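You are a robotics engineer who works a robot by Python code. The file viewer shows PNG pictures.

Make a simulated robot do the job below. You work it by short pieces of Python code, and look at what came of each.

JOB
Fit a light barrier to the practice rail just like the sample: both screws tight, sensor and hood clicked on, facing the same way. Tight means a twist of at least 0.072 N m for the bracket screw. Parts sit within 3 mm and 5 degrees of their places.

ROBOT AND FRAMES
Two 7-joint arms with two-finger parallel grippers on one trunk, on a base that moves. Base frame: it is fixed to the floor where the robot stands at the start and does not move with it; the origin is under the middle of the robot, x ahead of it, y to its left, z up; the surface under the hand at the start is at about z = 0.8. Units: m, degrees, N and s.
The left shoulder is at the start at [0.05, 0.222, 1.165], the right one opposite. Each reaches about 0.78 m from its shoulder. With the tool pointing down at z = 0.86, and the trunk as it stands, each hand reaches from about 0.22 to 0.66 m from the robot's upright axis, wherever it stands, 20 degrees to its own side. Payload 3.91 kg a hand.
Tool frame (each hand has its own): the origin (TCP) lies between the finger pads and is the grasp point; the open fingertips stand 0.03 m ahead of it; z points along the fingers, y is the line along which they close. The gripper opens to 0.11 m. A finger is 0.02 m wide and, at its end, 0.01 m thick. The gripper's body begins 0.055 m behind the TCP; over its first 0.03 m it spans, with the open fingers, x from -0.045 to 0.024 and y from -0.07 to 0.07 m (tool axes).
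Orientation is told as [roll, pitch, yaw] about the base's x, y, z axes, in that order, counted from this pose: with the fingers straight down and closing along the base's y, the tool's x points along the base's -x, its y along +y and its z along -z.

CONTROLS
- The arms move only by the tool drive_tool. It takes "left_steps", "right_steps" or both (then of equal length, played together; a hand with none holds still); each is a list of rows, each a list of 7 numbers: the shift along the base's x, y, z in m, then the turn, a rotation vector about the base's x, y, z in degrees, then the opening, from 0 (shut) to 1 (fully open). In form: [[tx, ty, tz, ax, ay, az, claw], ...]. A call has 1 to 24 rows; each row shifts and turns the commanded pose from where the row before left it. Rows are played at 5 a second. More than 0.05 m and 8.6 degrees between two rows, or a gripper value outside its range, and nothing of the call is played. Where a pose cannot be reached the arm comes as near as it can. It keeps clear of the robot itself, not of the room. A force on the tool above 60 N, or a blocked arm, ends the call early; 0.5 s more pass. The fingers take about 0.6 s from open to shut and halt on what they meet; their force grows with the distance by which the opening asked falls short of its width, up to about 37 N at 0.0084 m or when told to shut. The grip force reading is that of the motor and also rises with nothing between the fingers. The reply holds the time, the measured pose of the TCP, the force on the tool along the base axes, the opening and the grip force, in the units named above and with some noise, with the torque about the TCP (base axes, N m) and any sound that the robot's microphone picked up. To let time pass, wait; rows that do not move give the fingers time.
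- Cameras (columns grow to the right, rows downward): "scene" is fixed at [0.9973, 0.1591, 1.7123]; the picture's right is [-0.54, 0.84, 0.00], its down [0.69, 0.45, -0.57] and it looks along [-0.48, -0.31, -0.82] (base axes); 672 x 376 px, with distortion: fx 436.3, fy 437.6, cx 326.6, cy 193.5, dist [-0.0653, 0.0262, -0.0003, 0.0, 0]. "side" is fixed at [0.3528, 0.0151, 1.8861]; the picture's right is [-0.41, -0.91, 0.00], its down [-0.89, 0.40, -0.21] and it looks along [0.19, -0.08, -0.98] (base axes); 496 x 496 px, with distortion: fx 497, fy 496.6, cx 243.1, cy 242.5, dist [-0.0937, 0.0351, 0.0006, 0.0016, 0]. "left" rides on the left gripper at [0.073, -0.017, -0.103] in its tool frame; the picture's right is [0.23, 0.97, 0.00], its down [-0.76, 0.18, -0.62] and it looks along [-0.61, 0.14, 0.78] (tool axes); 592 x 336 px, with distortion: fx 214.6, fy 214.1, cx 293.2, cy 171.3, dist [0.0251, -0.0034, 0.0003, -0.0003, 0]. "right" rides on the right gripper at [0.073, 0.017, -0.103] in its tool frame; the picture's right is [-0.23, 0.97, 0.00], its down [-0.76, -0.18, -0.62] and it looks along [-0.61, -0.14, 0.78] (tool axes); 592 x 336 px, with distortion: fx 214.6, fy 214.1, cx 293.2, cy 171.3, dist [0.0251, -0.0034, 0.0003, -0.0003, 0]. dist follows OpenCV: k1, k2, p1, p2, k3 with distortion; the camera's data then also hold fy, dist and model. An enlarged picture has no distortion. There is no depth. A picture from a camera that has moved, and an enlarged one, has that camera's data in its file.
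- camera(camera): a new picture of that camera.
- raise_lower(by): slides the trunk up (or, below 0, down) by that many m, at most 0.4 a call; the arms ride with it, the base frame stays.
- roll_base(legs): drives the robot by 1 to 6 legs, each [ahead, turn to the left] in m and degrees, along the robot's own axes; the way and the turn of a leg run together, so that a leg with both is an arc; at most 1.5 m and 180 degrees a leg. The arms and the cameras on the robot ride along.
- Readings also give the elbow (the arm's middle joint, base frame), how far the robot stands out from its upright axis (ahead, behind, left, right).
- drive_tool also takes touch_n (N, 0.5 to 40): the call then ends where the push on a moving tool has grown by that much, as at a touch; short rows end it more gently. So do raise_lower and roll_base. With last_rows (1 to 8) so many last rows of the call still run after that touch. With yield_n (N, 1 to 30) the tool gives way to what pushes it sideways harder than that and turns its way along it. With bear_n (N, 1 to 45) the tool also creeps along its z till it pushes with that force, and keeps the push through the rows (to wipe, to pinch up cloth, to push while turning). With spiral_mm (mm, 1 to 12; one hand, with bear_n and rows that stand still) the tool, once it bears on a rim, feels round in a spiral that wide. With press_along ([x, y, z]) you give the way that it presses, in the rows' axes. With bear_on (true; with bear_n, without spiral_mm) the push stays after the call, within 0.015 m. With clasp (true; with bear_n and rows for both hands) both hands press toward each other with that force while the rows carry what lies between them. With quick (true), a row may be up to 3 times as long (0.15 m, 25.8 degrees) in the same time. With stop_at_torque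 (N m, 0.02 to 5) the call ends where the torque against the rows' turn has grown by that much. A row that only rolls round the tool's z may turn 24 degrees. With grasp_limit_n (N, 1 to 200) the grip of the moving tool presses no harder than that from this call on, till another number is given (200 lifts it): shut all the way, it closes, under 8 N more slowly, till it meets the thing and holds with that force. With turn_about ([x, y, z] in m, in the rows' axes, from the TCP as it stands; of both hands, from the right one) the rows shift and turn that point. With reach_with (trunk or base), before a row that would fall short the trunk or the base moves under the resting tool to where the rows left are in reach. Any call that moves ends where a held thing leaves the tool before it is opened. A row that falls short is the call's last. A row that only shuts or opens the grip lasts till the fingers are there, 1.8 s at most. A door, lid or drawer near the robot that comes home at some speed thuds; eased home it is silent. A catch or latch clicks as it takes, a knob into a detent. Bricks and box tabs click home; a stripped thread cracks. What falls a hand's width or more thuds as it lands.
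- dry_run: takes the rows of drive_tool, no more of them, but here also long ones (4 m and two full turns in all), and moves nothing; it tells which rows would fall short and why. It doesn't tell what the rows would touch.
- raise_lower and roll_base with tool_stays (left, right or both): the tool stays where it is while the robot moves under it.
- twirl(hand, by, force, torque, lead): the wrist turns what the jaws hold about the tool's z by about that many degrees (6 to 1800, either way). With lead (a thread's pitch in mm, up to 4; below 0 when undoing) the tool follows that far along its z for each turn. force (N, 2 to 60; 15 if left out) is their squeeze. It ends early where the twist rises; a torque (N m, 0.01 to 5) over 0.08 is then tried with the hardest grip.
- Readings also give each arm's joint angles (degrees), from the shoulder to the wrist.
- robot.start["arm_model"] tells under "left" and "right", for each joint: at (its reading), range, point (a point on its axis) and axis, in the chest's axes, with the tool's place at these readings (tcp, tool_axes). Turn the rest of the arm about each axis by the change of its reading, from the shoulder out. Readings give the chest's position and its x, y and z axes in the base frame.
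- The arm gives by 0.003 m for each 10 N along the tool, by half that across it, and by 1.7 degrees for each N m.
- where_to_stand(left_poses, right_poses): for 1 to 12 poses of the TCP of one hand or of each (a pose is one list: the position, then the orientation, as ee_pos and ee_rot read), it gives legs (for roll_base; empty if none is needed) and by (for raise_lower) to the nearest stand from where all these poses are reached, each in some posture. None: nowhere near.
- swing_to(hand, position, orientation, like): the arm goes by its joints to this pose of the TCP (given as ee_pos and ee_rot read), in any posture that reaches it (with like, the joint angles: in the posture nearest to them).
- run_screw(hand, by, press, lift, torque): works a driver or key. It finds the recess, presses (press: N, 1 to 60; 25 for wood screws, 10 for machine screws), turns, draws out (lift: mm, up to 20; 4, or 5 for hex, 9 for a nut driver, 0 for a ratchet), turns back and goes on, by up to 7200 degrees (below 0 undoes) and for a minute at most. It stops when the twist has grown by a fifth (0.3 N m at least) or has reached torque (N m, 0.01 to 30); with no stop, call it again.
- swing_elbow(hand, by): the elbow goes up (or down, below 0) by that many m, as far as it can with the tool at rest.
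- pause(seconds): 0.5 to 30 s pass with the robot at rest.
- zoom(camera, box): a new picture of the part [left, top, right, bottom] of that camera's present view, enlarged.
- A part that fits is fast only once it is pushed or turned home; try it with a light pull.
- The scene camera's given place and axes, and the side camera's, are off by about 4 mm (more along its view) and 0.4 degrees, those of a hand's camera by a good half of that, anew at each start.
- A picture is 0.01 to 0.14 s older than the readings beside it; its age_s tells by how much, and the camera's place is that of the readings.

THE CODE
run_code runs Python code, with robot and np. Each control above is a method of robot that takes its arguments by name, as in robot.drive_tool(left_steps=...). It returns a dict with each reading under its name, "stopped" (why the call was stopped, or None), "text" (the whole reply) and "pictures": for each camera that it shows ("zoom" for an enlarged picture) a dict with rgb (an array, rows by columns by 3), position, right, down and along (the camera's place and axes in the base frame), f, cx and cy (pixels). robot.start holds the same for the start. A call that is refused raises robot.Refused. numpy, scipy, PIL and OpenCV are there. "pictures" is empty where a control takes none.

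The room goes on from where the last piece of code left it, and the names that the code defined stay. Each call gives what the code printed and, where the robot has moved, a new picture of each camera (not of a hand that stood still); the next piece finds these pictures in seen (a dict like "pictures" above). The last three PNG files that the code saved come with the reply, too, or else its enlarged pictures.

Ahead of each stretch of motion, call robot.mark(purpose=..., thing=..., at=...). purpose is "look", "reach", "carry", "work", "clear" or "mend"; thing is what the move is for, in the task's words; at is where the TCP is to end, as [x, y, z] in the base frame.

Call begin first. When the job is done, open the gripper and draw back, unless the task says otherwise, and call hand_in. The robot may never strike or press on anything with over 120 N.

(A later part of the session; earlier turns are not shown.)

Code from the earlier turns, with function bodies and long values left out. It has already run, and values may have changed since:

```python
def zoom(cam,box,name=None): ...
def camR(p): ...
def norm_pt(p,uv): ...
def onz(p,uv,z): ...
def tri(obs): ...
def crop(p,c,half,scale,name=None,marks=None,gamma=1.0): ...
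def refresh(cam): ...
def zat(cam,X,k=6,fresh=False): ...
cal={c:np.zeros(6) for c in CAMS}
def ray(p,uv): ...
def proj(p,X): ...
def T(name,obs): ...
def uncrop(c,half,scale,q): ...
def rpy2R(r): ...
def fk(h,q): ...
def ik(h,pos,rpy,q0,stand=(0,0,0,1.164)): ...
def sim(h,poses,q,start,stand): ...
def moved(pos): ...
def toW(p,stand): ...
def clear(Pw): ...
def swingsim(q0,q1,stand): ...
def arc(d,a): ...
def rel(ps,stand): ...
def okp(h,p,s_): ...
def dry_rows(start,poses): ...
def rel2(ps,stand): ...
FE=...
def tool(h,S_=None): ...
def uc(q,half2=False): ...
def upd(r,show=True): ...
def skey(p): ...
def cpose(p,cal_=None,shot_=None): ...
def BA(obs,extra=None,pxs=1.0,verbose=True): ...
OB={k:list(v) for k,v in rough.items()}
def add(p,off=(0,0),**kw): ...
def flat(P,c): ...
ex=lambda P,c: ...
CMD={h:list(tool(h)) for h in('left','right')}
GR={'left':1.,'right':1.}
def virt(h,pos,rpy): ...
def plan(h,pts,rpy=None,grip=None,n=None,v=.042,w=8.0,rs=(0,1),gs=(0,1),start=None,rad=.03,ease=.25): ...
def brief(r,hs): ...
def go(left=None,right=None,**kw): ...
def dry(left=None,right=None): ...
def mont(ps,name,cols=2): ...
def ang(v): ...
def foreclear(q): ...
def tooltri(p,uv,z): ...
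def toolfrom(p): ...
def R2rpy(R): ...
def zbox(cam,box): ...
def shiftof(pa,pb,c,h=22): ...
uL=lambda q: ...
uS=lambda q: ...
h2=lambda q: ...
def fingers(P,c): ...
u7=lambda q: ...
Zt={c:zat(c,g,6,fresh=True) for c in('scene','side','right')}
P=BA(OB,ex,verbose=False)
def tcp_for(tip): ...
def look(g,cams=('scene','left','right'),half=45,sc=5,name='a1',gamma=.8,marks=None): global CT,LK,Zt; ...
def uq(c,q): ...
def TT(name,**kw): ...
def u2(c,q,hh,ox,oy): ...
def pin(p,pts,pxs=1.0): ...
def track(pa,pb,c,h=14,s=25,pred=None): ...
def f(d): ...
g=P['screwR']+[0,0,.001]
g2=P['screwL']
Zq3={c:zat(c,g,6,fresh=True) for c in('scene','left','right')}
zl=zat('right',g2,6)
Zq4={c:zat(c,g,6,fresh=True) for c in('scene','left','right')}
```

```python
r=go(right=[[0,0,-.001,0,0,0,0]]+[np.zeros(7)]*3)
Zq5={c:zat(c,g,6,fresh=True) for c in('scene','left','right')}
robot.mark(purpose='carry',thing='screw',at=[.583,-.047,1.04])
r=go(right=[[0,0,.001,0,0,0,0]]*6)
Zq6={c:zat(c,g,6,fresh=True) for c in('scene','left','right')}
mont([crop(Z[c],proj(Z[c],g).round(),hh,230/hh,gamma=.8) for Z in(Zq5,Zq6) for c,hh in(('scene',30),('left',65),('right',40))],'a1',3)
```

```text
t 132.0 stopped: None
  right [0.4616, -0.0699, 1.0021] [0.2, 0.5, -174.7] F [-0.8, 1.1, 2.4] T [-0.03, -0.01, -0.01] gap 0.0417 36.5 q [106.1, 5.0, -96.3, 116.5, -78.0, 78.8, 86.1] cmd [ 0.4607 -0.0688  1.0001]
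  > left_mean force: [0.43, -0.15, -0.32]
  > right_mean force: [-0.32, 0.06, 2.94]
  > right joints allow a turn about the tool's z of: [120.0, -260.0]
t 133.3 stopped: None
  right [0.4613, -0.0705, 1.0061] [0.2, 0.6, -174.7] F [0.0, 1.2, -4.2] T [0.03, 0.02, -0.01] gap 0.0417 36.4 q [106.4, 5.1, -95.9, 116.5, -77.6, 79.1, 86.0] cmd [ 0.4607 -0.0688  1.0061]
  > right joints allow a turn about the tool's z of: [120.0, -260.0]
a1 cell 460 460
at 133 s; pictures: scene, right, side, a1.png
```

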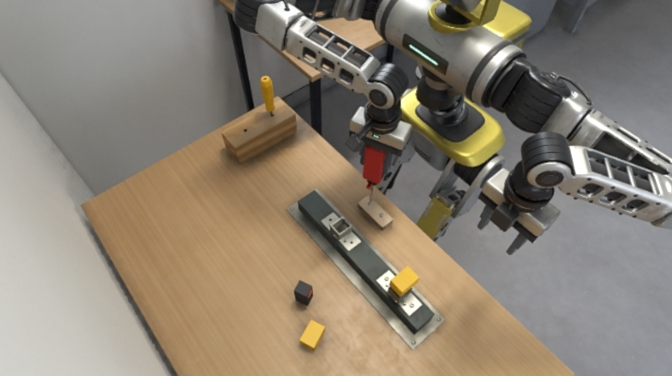

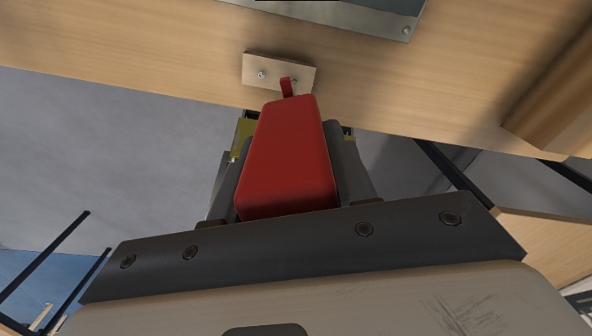

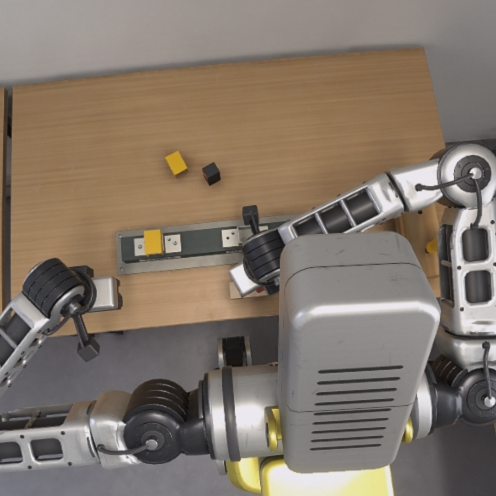

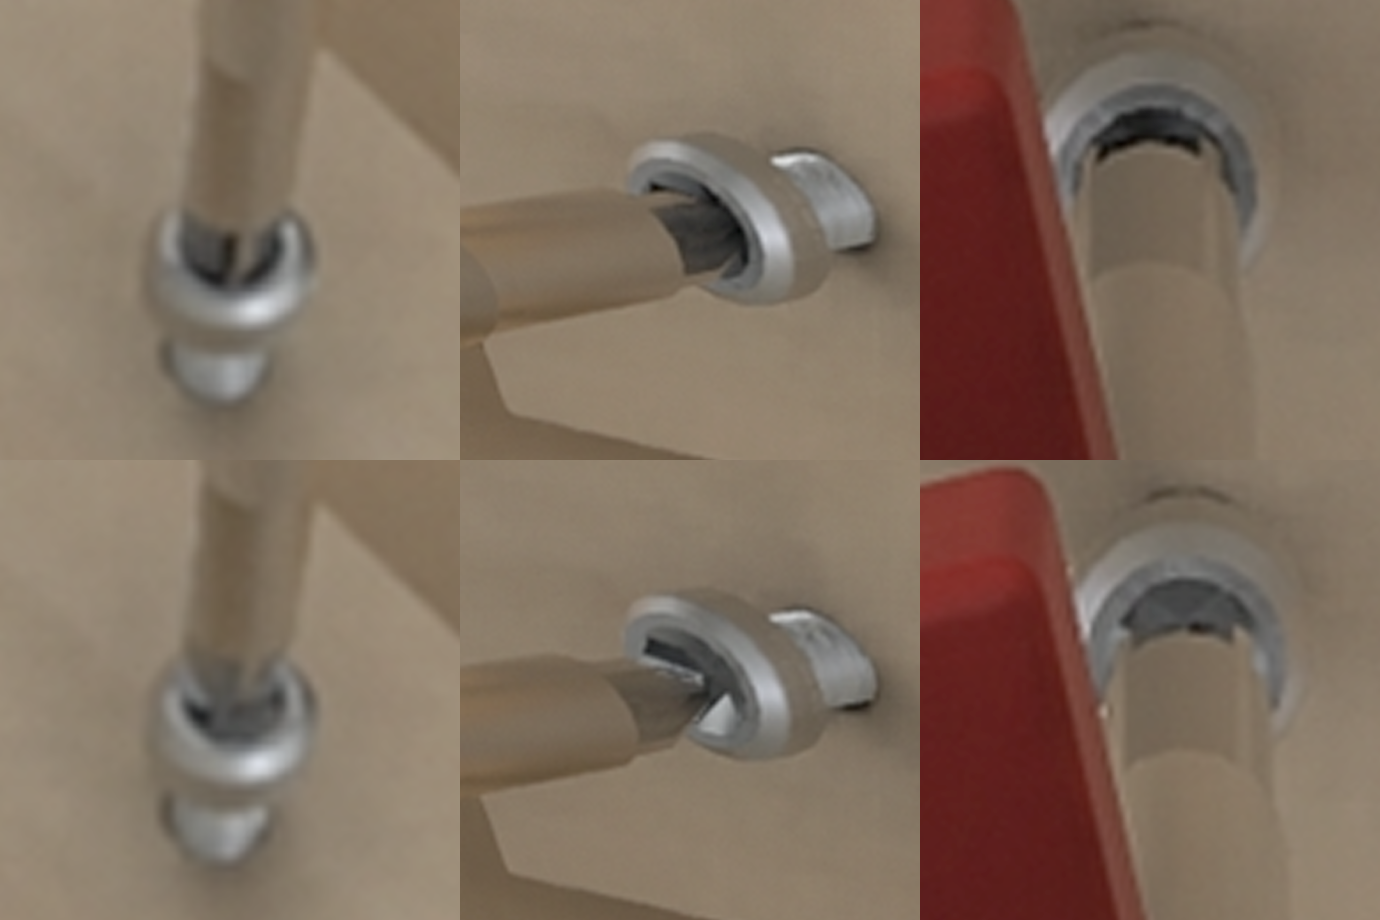

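```python
W=np.array([.57,-.37,1.07])
p=virt('right',W,[0,0,-174.7]);print([proj(p,P[n]).round() for n in('holeL','holeR','screwL','screwR')])
N=15
Rr=plan('right',[CMD['right'][0]+[0,0,.06],W],[0,0,-174.7],n=N,rad=.03,rs=(.3,1),ease=.15)
A1=np.r_[P['screwR'][:2],.872]
Lr=plan('left',[A1+[0,0,.07],A1],[0,0,72],grip=.22,n=N-3,rs=(0,.95),rad=.05)
Lr=np.vstack([[[0,0,0,0,0,0,GR['left']]]*3,Lr]);print(np.abs(Lr).max(0),np.linalg.norm(Lr[:,:3],axis=1).max())
dry(Lr,Rr)
```

```text
[array([78., 89.]), array([134.,  99.]), array([120., 149.]), array([143., 152.])]
[0.0077 0.033  0.0318 0.     0.     7.8947 0.5   ] 0.03661788771028458
left hand would fall short: row 5, 6, 7, 8, 9, 10, 11, 12, 13, 14 (row 5: joint 4 at its end (1 is at the shoulder); short by 0.007 m and 2.0 degrees; no clear posture reaches the last pose from here; it does with the base 0.1 m ahead and 0.0 to the left; it does with the tool turned by [-27.0, -14.0, 0.0] degrees about the base axes; with reach_with the robot looks for a place from which the rows are in reach)
at 133 s; pictures: scene, side
```

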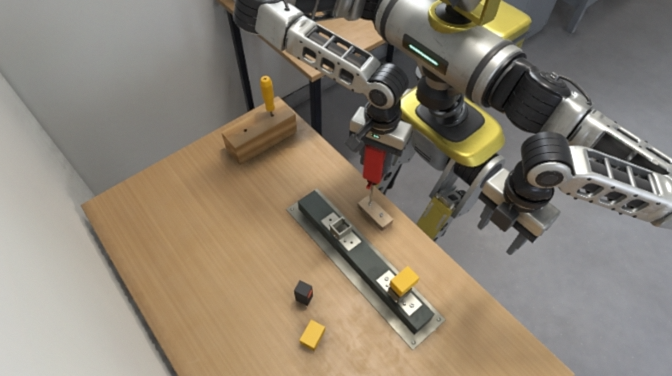

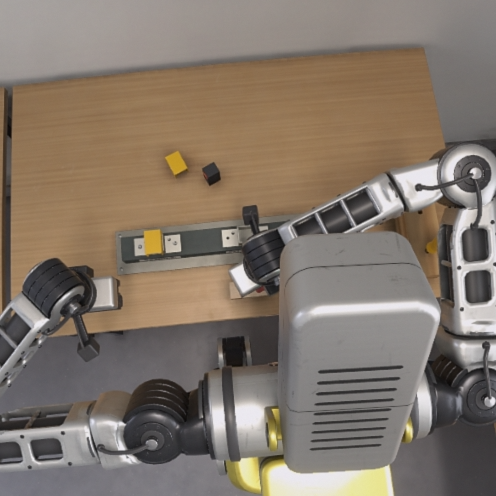

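```python
Lr=plan('left',[[.55,.10,1.02],A1+[.005,0,.075],A1],[0,0,72],grip=.22,n=N-3,rs=(0,.95),rad=.06)
Lr=np.vstack([[[0,0,0,0,0,0,GR['left']]]*3,Lr]);print(np.abs(Lr).max(0),np.linalg.norm(Lr[:,:3],axis=1).max())
dry(Lr,Rr)
print(np.c_[CMD['left'][0]+np.cumsum(Lr[:,:3],0),CMD['right'][0]+np.cumsum(Rr[:,:3],0)])
```

```text
[0.0159 0.0353 0.0329 0.     0.     7.8947 0.5   ] 0.03787028928289995
every row is in reach
[[ 0.525   0.21    1.06    0.4607 -0.0688  1.0175]
 [ 0.525   0.21    1.06    0.4608 -0.0691  1.0411]
 [ 0.525   0.21    1.06    0.4654 -0.0819  1.0631]
 [ 0.5279  0.1972  1.0554  0.4745 -0.107   1.0666]
 [ 0.5334  0.1729  1.0465  0.4838 -0.1326  1.0669]
 [ 0.5404  0.1379  1.0337  0.4931 -0.1581  1.0672]
 [ 0.5407  0.1027  1.0202  0.5024 -0.1837  1.0676]
 [ 0.5327  0.0684  1.0063  0.5117 -0.2093  1.0679]
 [ 0.5179  0.0364  0.9926  0.5209 -0.2348  1.0682]
 [ 0.5019  0.0049  0.979   0.5302 -0.2604  1.0686]
 [ 0.486  -0.0266  0.9652  0.5395 -0.2859  1.0689]
 [ 0.4712 -0.0549  0.9452  0.5488 -0.3115  1.0692]
 [ 0.4622 -0.0692  0.9123  0.558  -0.3371  1.0696]
 [ 0.4604 -0.0694  0.8859  0.5661 -0.3592  1.0699]
 [ 0.4594 -0.0694  0.872   0.57   -0.37    1.07  ]]
at 133 s; pictures: scene, side
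```

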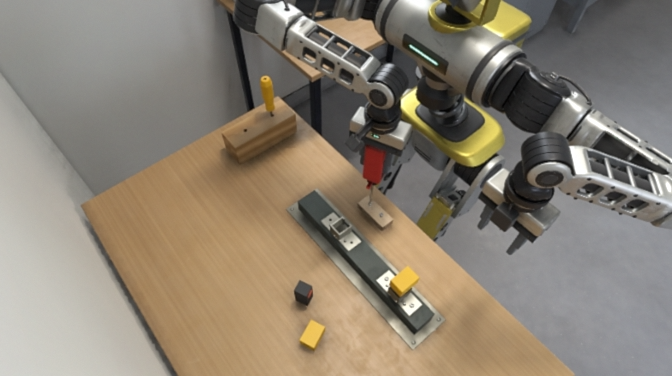

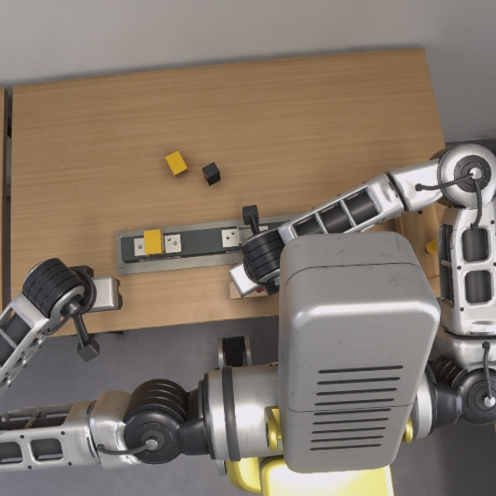

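```python
robot.mark(purpose='reach',thing='screw',at=[A1[0],A1[1],.851])
r=go(Lr,Rr)
Y={('left','scr'):zat('left',P['screwR']+[0,.01,0],3,fresh=True),('right','scr'):zat('right',FE['scr'],6,fresh=True),('right','fit'):zat('right',FE['fit'],5),('scene','scr'):zat('scene',FE['scr'],6,fresh=True),('left','fit'):zat('left',FE['fit'],3)}
crop(Y['left','scr'],(296,168),(296,168),2,'a1',marks=[proj(Y['left','scr'],P[n]) for n in('screwR','screwL','blkNR','blkFR')])
mont([Y['right','scr'],Y['right','fit'],Y['scene','scr'],Y['left','fit']],'a2')
```

```text
t 136.9 stopped: None
  left [0.4584, -0.0692, 0.8707] [0.2, 0.1, 71.9] F [0.6, -0.5, -0.8] T [0.01, 0.02, -0.03] gap 0.0237 0.0 q [85.8, 21.5, -109.4, 127.5, -106.0, 75.9, 18.5] cmd [ 0.4594 -0.0694  0.872 ]
  right [0.5716, -0.3702, 1.0706] [0.2, 0.0, -174.7] F [-0.2, 0.2, -3.3] T [0.03, -0.01, 0.04] gap 0.0417 36.6 q [106.5, 44.8, -94.4, 95.9, -77.8, 96.2, 28.0] cmd [ 0.57 -0.37  1.07]
  > left joints allow a turn about the tool's z of: [190.0, -160.0]
  > right joints allow a turn about the tool's z of: [160.0, -200.0]
a2 cell 672 378
at 137 s; pictures: scene, right, left, side, a1.png, a2.png
```

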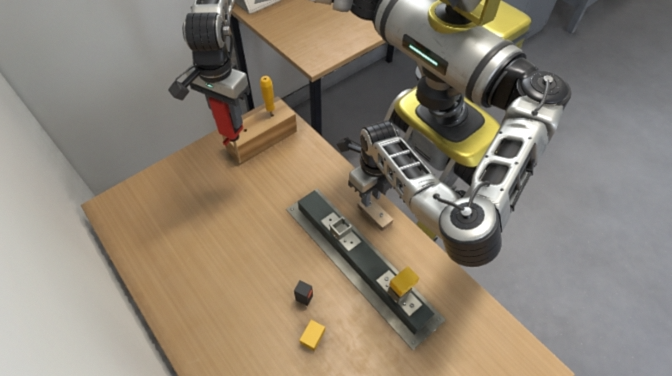

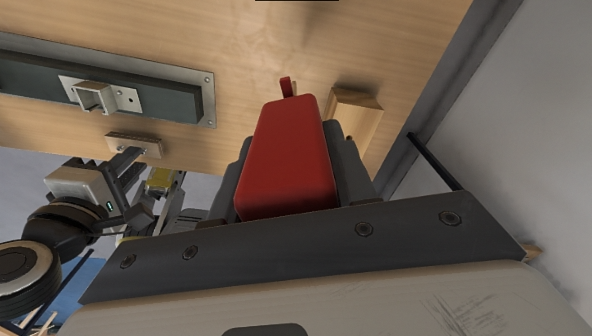

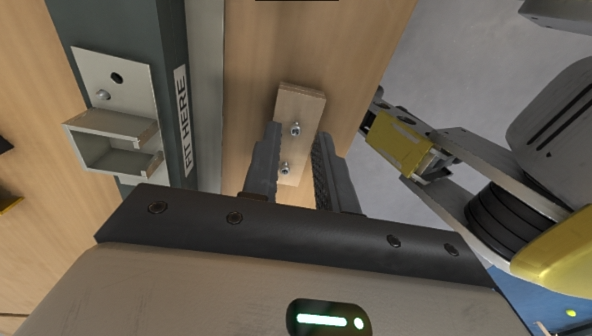

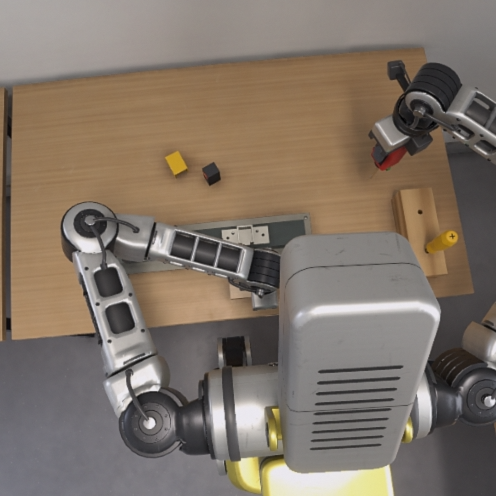

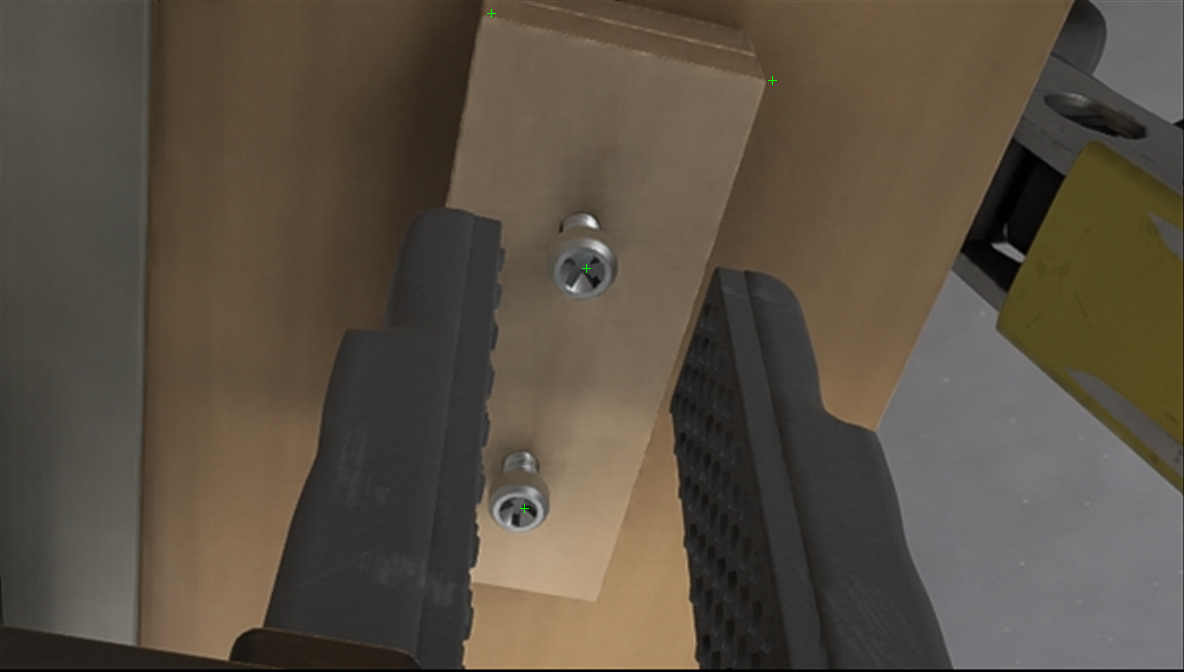

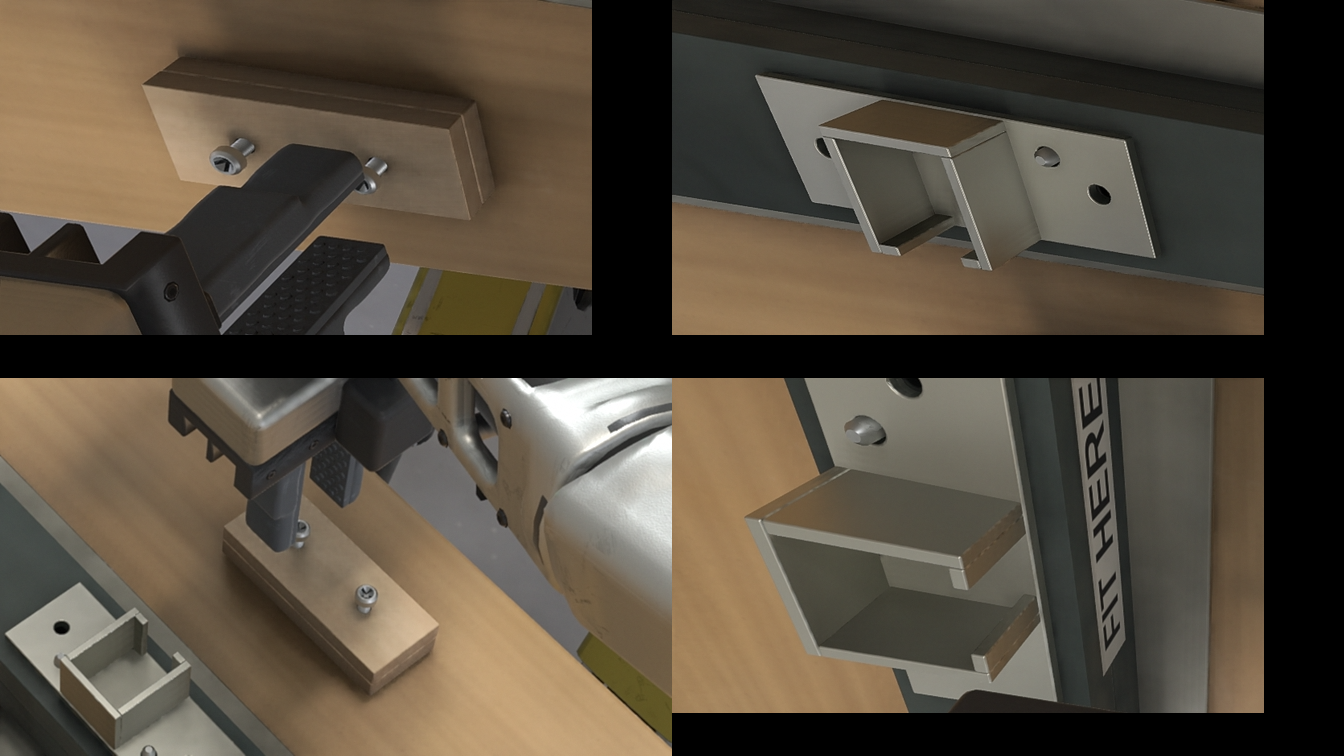

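```python
add(Y['left','scr'],screwR=h2((583,272)),screwL=h2((518,511)),blkNR=h2((766,81)),blkFR=h2((481,15)),blkNL=h2((597,602)))
add(Y['left','fit'],(672,378),sokFR=(745,517),sokFL=(811,655),sokNL=(990,672),sokNR=(961,558),lTL=(1103,678),lBL=(1126,642),eC3=(914,693),pinR=(850,430))
add(Y['right','scr'],screwL=(225,163),blkFL=(143,84),blkFR=(448,128),blkNR=(470,219))
add(Y['right','fit'],(672,0),eS1=(1099.5,195),eC3=(755,76),eC2=(1126,139),eC1=(1155,257),sokFL=(820,126),sokNR=(990,270))
P=BA(OB,ex,verbose=False)
t,R=toolfrom(Y['left','scr']);print(t,R2rpy(R),P['screwR'],R.T@(P['screwR']-t))
a=tooltri(Y['left','scr'],h2((502,221)),.03);b=tooltri(Y['left','scr'],h2((717,267)),.03);c=tooltri(Y['left','scr'],h2((671,402)),.03);print(a,b,c)
print(np.round(fingers(P,cal),1));print(toolfrom(Y['right','scr'])[0])
for n in('screwR','screwL','blkNR','sokFR','holeR','holeL'):T(n,OB[n])
```

```text
scene [-1.5   1.43 -2.53] [-0.046 -0.146  0.193]
side [-0.39 -2.14  0.71] [ 0.238 -0.093 -0.055]
left [-2.01 -0.74 -3.86] [-0.073 -0.27   0.216]
right [ 0.87 -2.78  1.46] [-0.046 -0.135 -0.201]
[ 0.4584 -0.0692  0.8703] [ 0.2701  0.1147 71.8232] [ 0.4594 -0.0694  0.8294] [-0.0003 -0.0012  0.0409]
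[ 0.0096 -0.0128  0.03  ] [0.0095 0.0128 0.03  ] [-0.01    0.0127  0.03  ]
[-0.2  0.1 -0.1  1.1  0.  -0.3  0.1 -0.6 -0.2 -0.3 -0.2 -0.2 -0.3 -0.4 -0.4 -1.2 -0.7 -0.7]
[ 0.5698 -0.3712  1.0697]
screwR [ 0.4594 -0.0694  0.8293] [0.19, 0.12, 0.1, 0.25, 0.22, 0.02, 0.3]
screwL [ 0.4719 -0.0313  0.8292] [0.15, 0.07, 0.23, 0.19, 0.23, 0.16, 0.14, 0.11, 0.33]
blkNR [ 0.4345 -0.0872  0.8178] [0.19, 0.29, 0.17, 0.39, 0.07, 0.16, 0.11, 0.07]
sokFR [ 0.5821 -0.1056  0.8676] [0.37, 0.05, 0.32, 0.19]
holeR [ 0.5585 -0.1207  0.8392] [0.05, 0.2, 0.32, 0.08, 0.23, 0.07]
holeL [ 0.5821 -0.0483  0.8391] [0.07, 0.15, 0.29, 0.04, 0.18, 0.06]
at 137 s; pictures: none, as the robot has not moved
```

```python
CMD['left']=[t,rpy2R([.23,.1,71.85])]
A2=np.r_[P['screwR'][:2],.8508]
Lr=np.vstack([plan('left',[A2],[0,0,72],n=3,grip=.17),[[0,0,0,0,0,0,.17],[0,0,0,0,0,0,.04],[0,0,0,0,0,0,.04]]])
r=go(Lr)
LB=[245,105,344,161];Ls0=zbox('left',LB)
crop(Ls0,(296,168),(296,168),1.6,'a2')
look(P['screwR'],cams=('scene','right'),half=110,sc=3)
```

```text
t 138.3 stopped: None
  left [0.4601, -0.0703, 0.8522] [-0.2, 0.0, 71.8] F [0.2, -0.2, -0.8] T [0.02, -0.04, 0.0] gap 0.008 17.3 q [83.6, 21.2, -111.5, 125.9, -109.5, 74.7, 18.4] cmd [ 0.4594 -0.0694  0.8508]
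  > left_mean force: [0.06, 0.08, 0.13]
  > right_mean force: [0.11, 0.06, -3.13]
  > left joints allow a turn about the tool's z of: [200.0, -180.0]
a1 cell 660 660
at 138 s; pictures: scene, left, side, a2.png, a1.png
```

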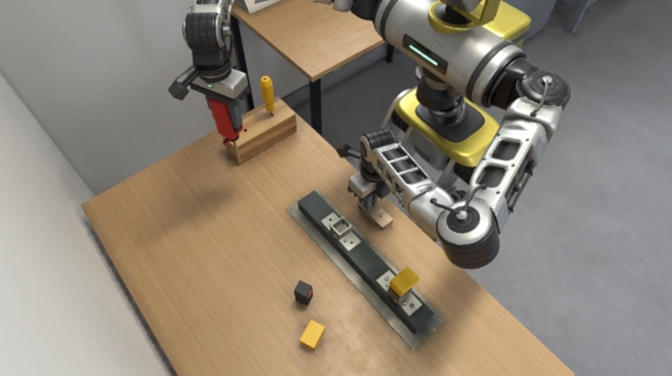

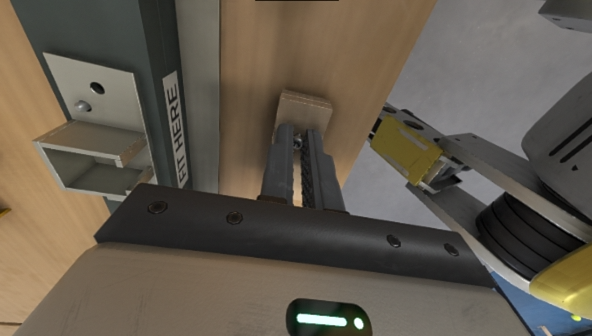

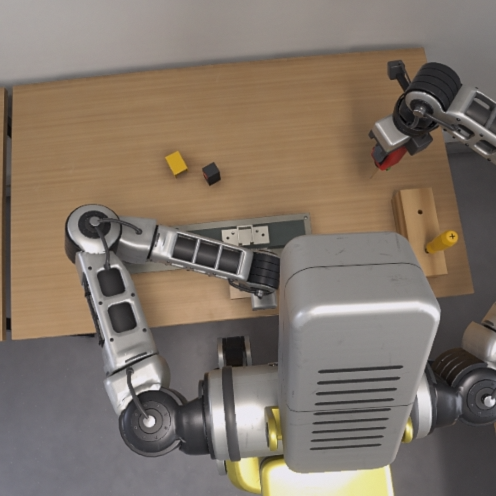

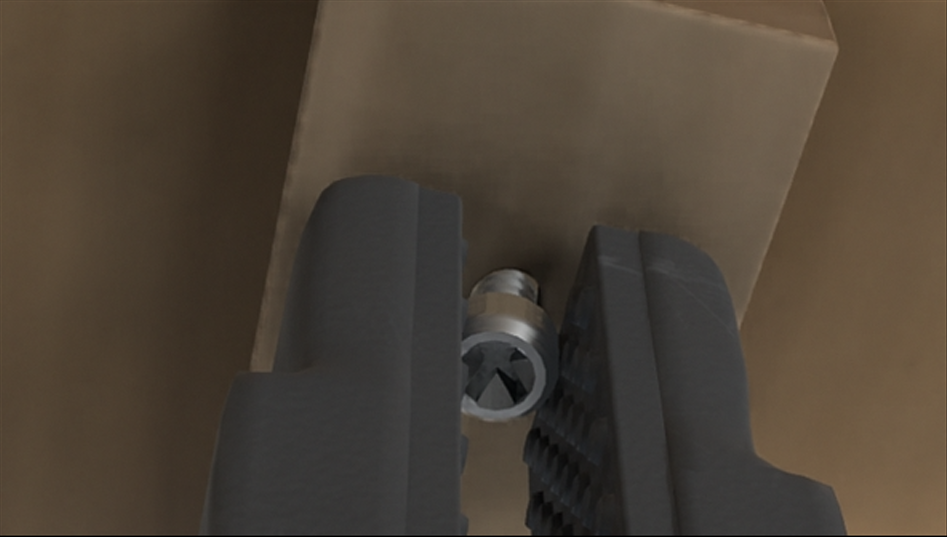

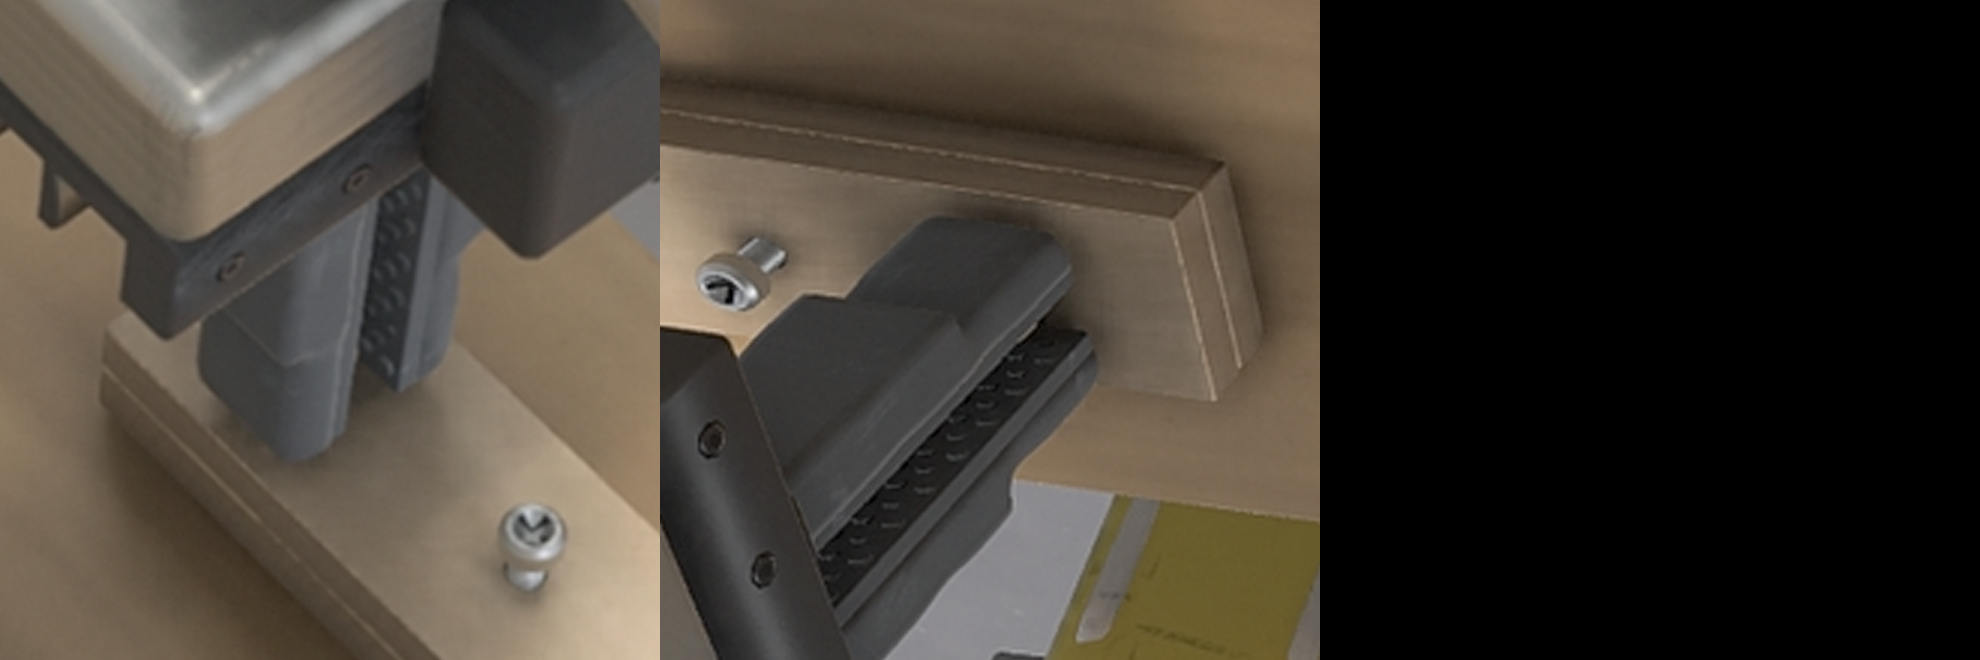

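```python
H1=np.r_[P['holeR'][:2],.897]
Lr=plan('left',[A2+[0,0,.062],H1+[0,0,.016],H1],n=12,rad=.025);dry(Lr)
robot.mark(purpose='carry',thing='screw',at=[H1[0],H1[1],.881])
r=go(Lr)
Ls1=zbox('left',LB)
crop(Ls1,(296,168),(296,168),1.6,'a2')
look(P['holeR']+[0,0,.01],half=75,sc=3)
```

```text
every row is in reach
t 141.1 stopped: None
  left [0.5593, -0.1199, 0.8978] [-0.1, 0.0, 71.8] F [0.6, 0.8, -0.4] T [0.03, 0.01, -0.01] gap 0.008 17.2 q [89.0, 19.9, -103.4, 106.0, -94.9, 77.0, -3.3] cmd [ 0.5585 -0.1207  0.897 ]
  > left joints allow a turn about the tool's z of: [170.0, -190.0]
a1 cell 450 450
at 141 s; pictures: scene, left, side, a2.png, a1.png
```

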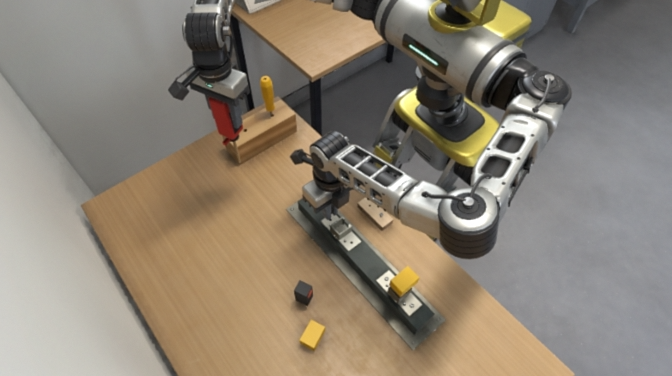

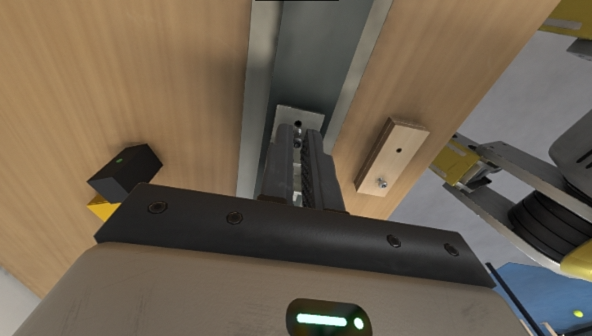

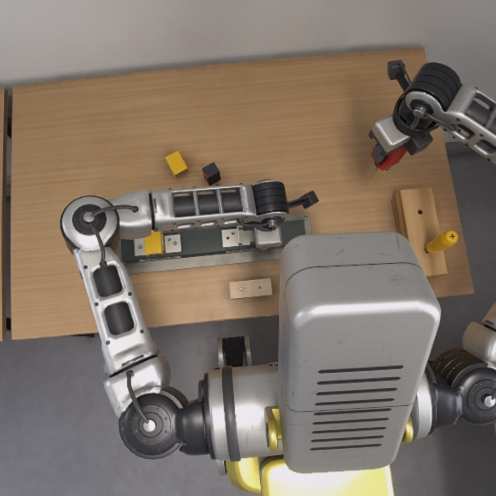

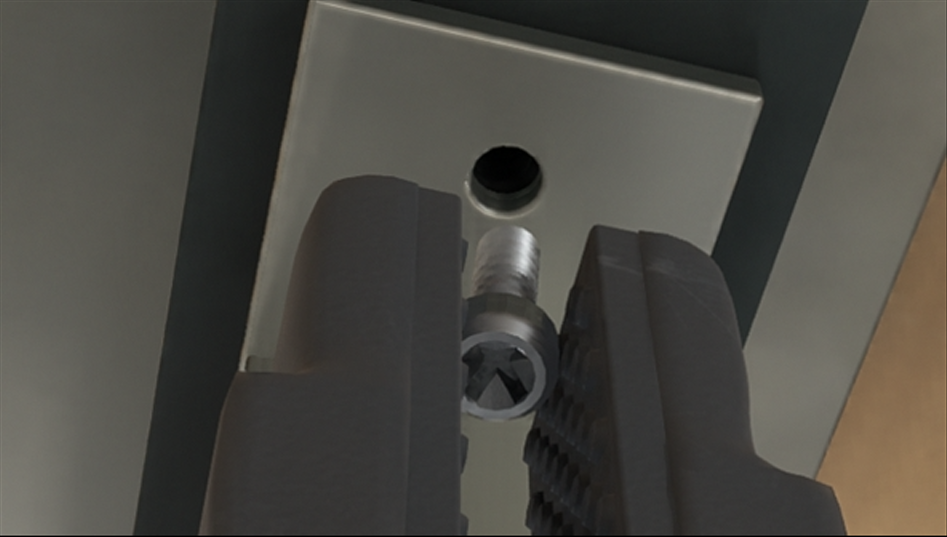

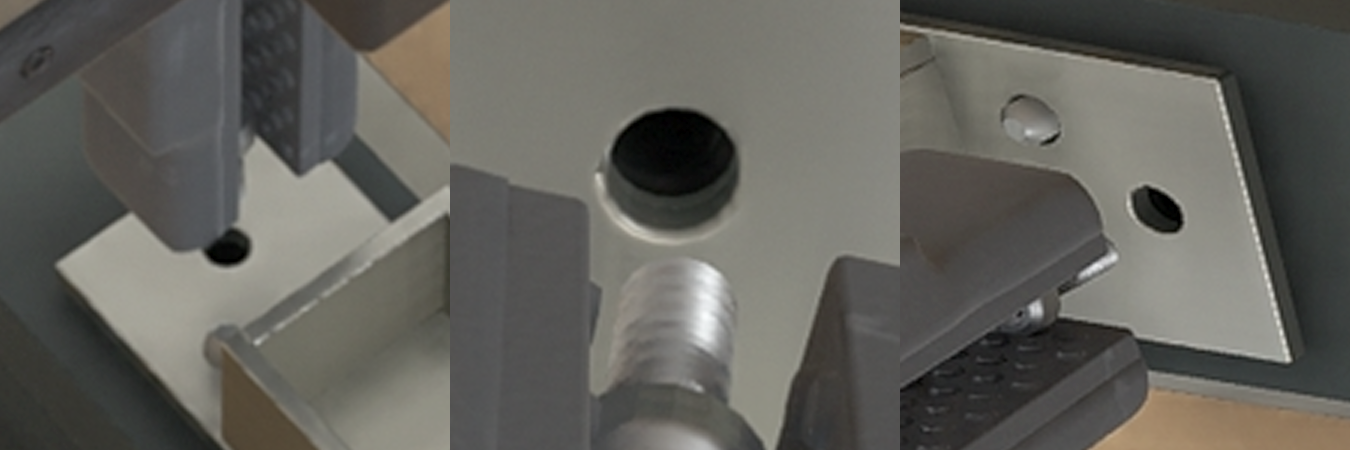

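```python
u16=lambda q:(q[0]/1.6,q[1]/1.6)
pin(Ls1,[(Ls1,u16((504,181)),P['eS1']),(Ls1,u16((762,100)),P['eC1']),(Ls1,u16((314,1)),P['eC2'])])
pin(Zt['right'],[(Zt['right'],uq('right',(1156,209)),P['eS1']),(Zt['right'],uq('right',(1290,362)),P['eC1']),(Zt['right'],uq('right',(1219,80)),P['eC2'])])
t,R=toolfrom(Ls1);print(t,R2rpy(R))
hd=tooltri(Ls1,u16((497,376)),.0215);print('head',hd,t+R@hd)
for z in(.040,.042,.044): e=tooltri(Ls1,u16((508,254)),z);print(z,e,t+R@e)
T('head',[(Ls1,u16((497,376))),(Zt['right'],uq('right',(1012,315)))])
T('end',[(Ls1,u16((508,254))),(Zt['right'],uq('right',(1096,247)))])
print(P['eS1'],P['holeR'])
```

```text
[ 0.5591 -0.121   0.8983] [-0.134   0.0582 71.7021]
head [ 0.0005 -0.0002  0.0215] [ 0.5592 -0.1216  0.8768]
0.04 [0.0007 0.0009 0.04  ] [ 0.5581 -0.1215  0.8582]
0.042 [-0.0004  0.0012  0.042 ] [ 0.5582 -0.1204  0.8562]
0.044 [-0.0014  0.0014  0.044 ] [ 0.5582 -0.1193  0.8542]
head [ 0.5586 -0.1236  0.8787] [0.77, 0.77]
end [ 0.5582 -0.1202  0.856 ] [0.02, 0.02]
[ 0.558  -0.1201  0.8433] [ 0.5585 -0.1207  0.8391]
at 141 s; pictures: none, as the robot has not moved
```

```python
CMD['left'][0]=t.copy()
rows=[[0,0,-.005,0,0,0,.04]]*2+[[0,0,-.003,0,0,0,.04]]+[[-.00005,.00005,-.0015,0,0,0,.04]]*2+[[-.00003,.00003,-.001,0,0,0,.04]]*7+[[0,0,0,0,0,0,.04]]*2
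r=go(rows,touch_n=2)
Ls2=zbox('left',LB)
crop(Ls2,(296,168),(296,168),1.6,'a2')
look(P['holeR']+[0,0,.01],half=75,sc=3)
print(toolfrom(Ls2)[0])
```

```text
t 143.9 stopped: stopped in row 12 (left hand): the force on the tool changed by as much as was asked; the commanded pose now lies on the row's line, as far along as the tool got
  left [0.5606, -0.1218, 0.8777] [-0.2, 0.0, 71.8] F [-0.6, -0.5, 1.1] T [-0.01, 0.03, -0.01] gap 0.008 17.7 q [86.7, 19.4, -105.0, 104.7, -97.4, 75.2, -3.4] cmd [ 0.5606 -0.1218  0.8777]
  > left joints allow a turn about the tool's z of: [170.0, -180.0]
  > stopped in row 12 (left hand): the force on the tool changed by as much as was asked; the commanded pose now lies on the row's line, as far along as the tool got
a1 cell 450 450
[ 0.5586 -0.121   0.8766]
at 144 s; pictures: scene, left, side, a2.png, a1.png
```

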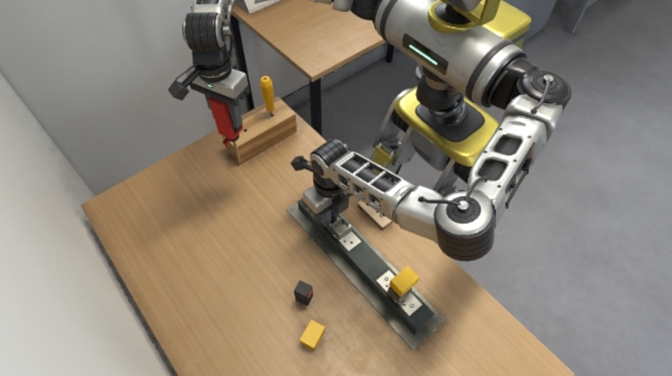

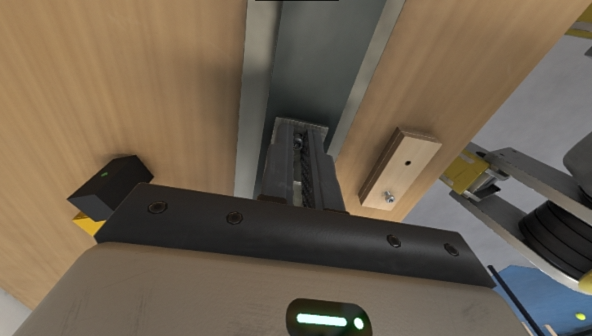

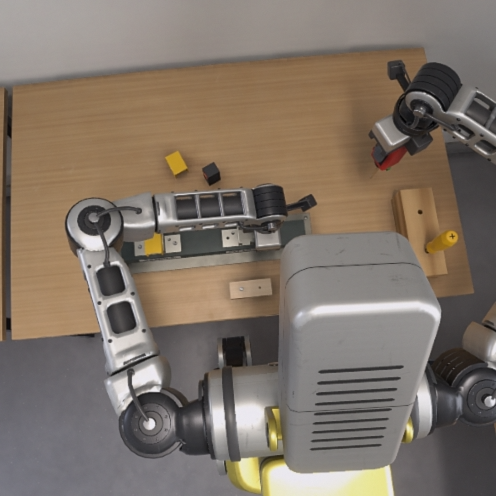

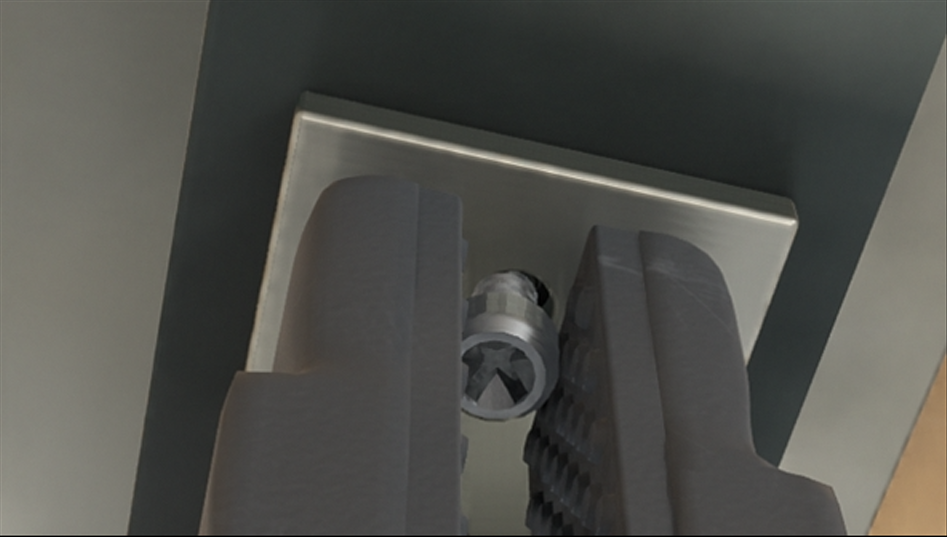

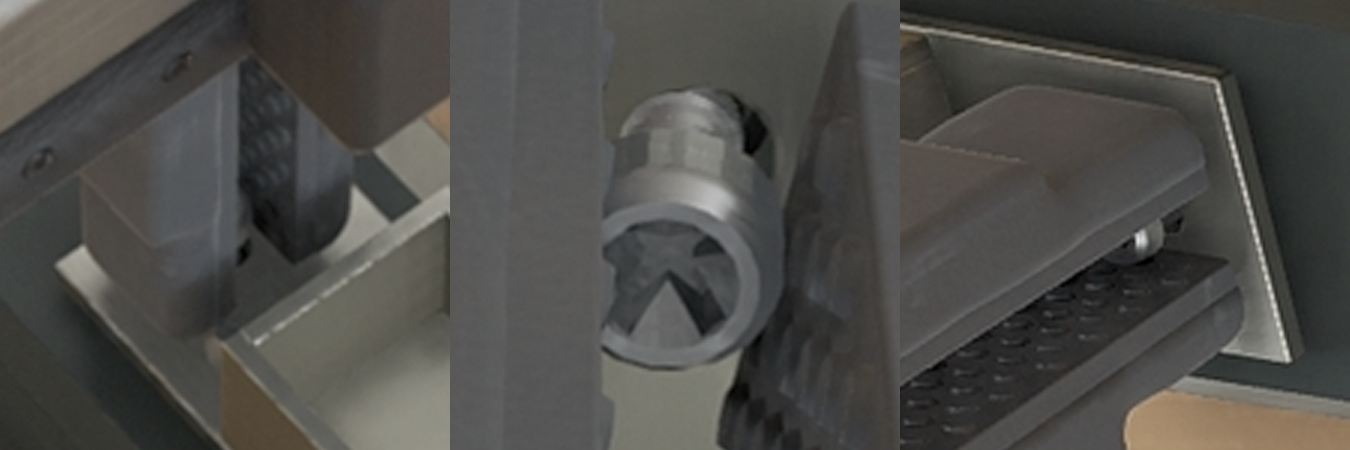

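```python
pin(Ls2,[(Ls2,u16((797,223)),P['eC1']),(Ls2,u16((297,113)),P['eC2'])])
t,R=toolfrom(Ls2);print(t)
CMD['left']=[t.copy(),rpy2R([0,0,72])];GR['left']=.04
A3=np.r_[P['screwL'][:2],.8510]
robot.mark(purpose='clear',thing='screw',at=(t+[0,0,.02]).tolist())
r=go([[0,0,0,0,0,0,.125],[0,0,.004,0,0,0,.13],[0,0,.012,0,0,0,.15]])
robot.mark(purpose='reach',thing='screw',at=A3.tolist())
Lr=plan('left',[CMD['left'][0]+[-.01,0,.012],A3+[0,0,.05],A3+[0,0,.012]],n=9,grip=.18,gs=(0,.5),rad=.025);dry(Lr)
r=go(Lr)
Ls3=zbox('left',LB);Ls3b=zat('left',P['holeR'],4,fresh=True)
mont([crop(Ls3,(296,168),(296,168),1.6),crop(Ls3b,(296,168),(296,168),1.6)],'a2',1)
look(P['holeR']+[0,0,.01],cams=('scene','side','right'),half=45,sc=5)
```

```text
[ 0.5594 -0.121   0.8764]
t 145.2 stopped: None
  left [0.5592, -0.1213, 0.8919] [-0.1, 0.0, 72.1] F [-0.3, 1.2, 0.4] T [0.01, 0.0, 0.0] gap 0.0174 0.1 q [88.3, 19.9, -103.7, 105.8, -95.7, 76.7, -3.1] cmd [ 0.5594 -0.121   0.8924]
  > left joints allow a turn about the tool's z of: [170.0, -190.0]
every row is in reach
t 147.4 stopped: None
  left [0.4722, -0.0308, 0.8617] [-0.2, 0.1, 72.1] F [-0.1, -0.1, 0.0] T [0.01, -0.03, 0.01] gap 0.0203 0.1 q [85.1, 30.5, -111.9, 132.0, -110.2, 75.1, 15.2] cmd [ 0.4718 -0.0314  0.863 ]
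  > left joints allow a turn about the tool's z of: [200.0, -180.0]
a2 cell 947 537
a1 cell 450 450
at 147 s; pictures: scene, left, side, a2.png, a1.png
```

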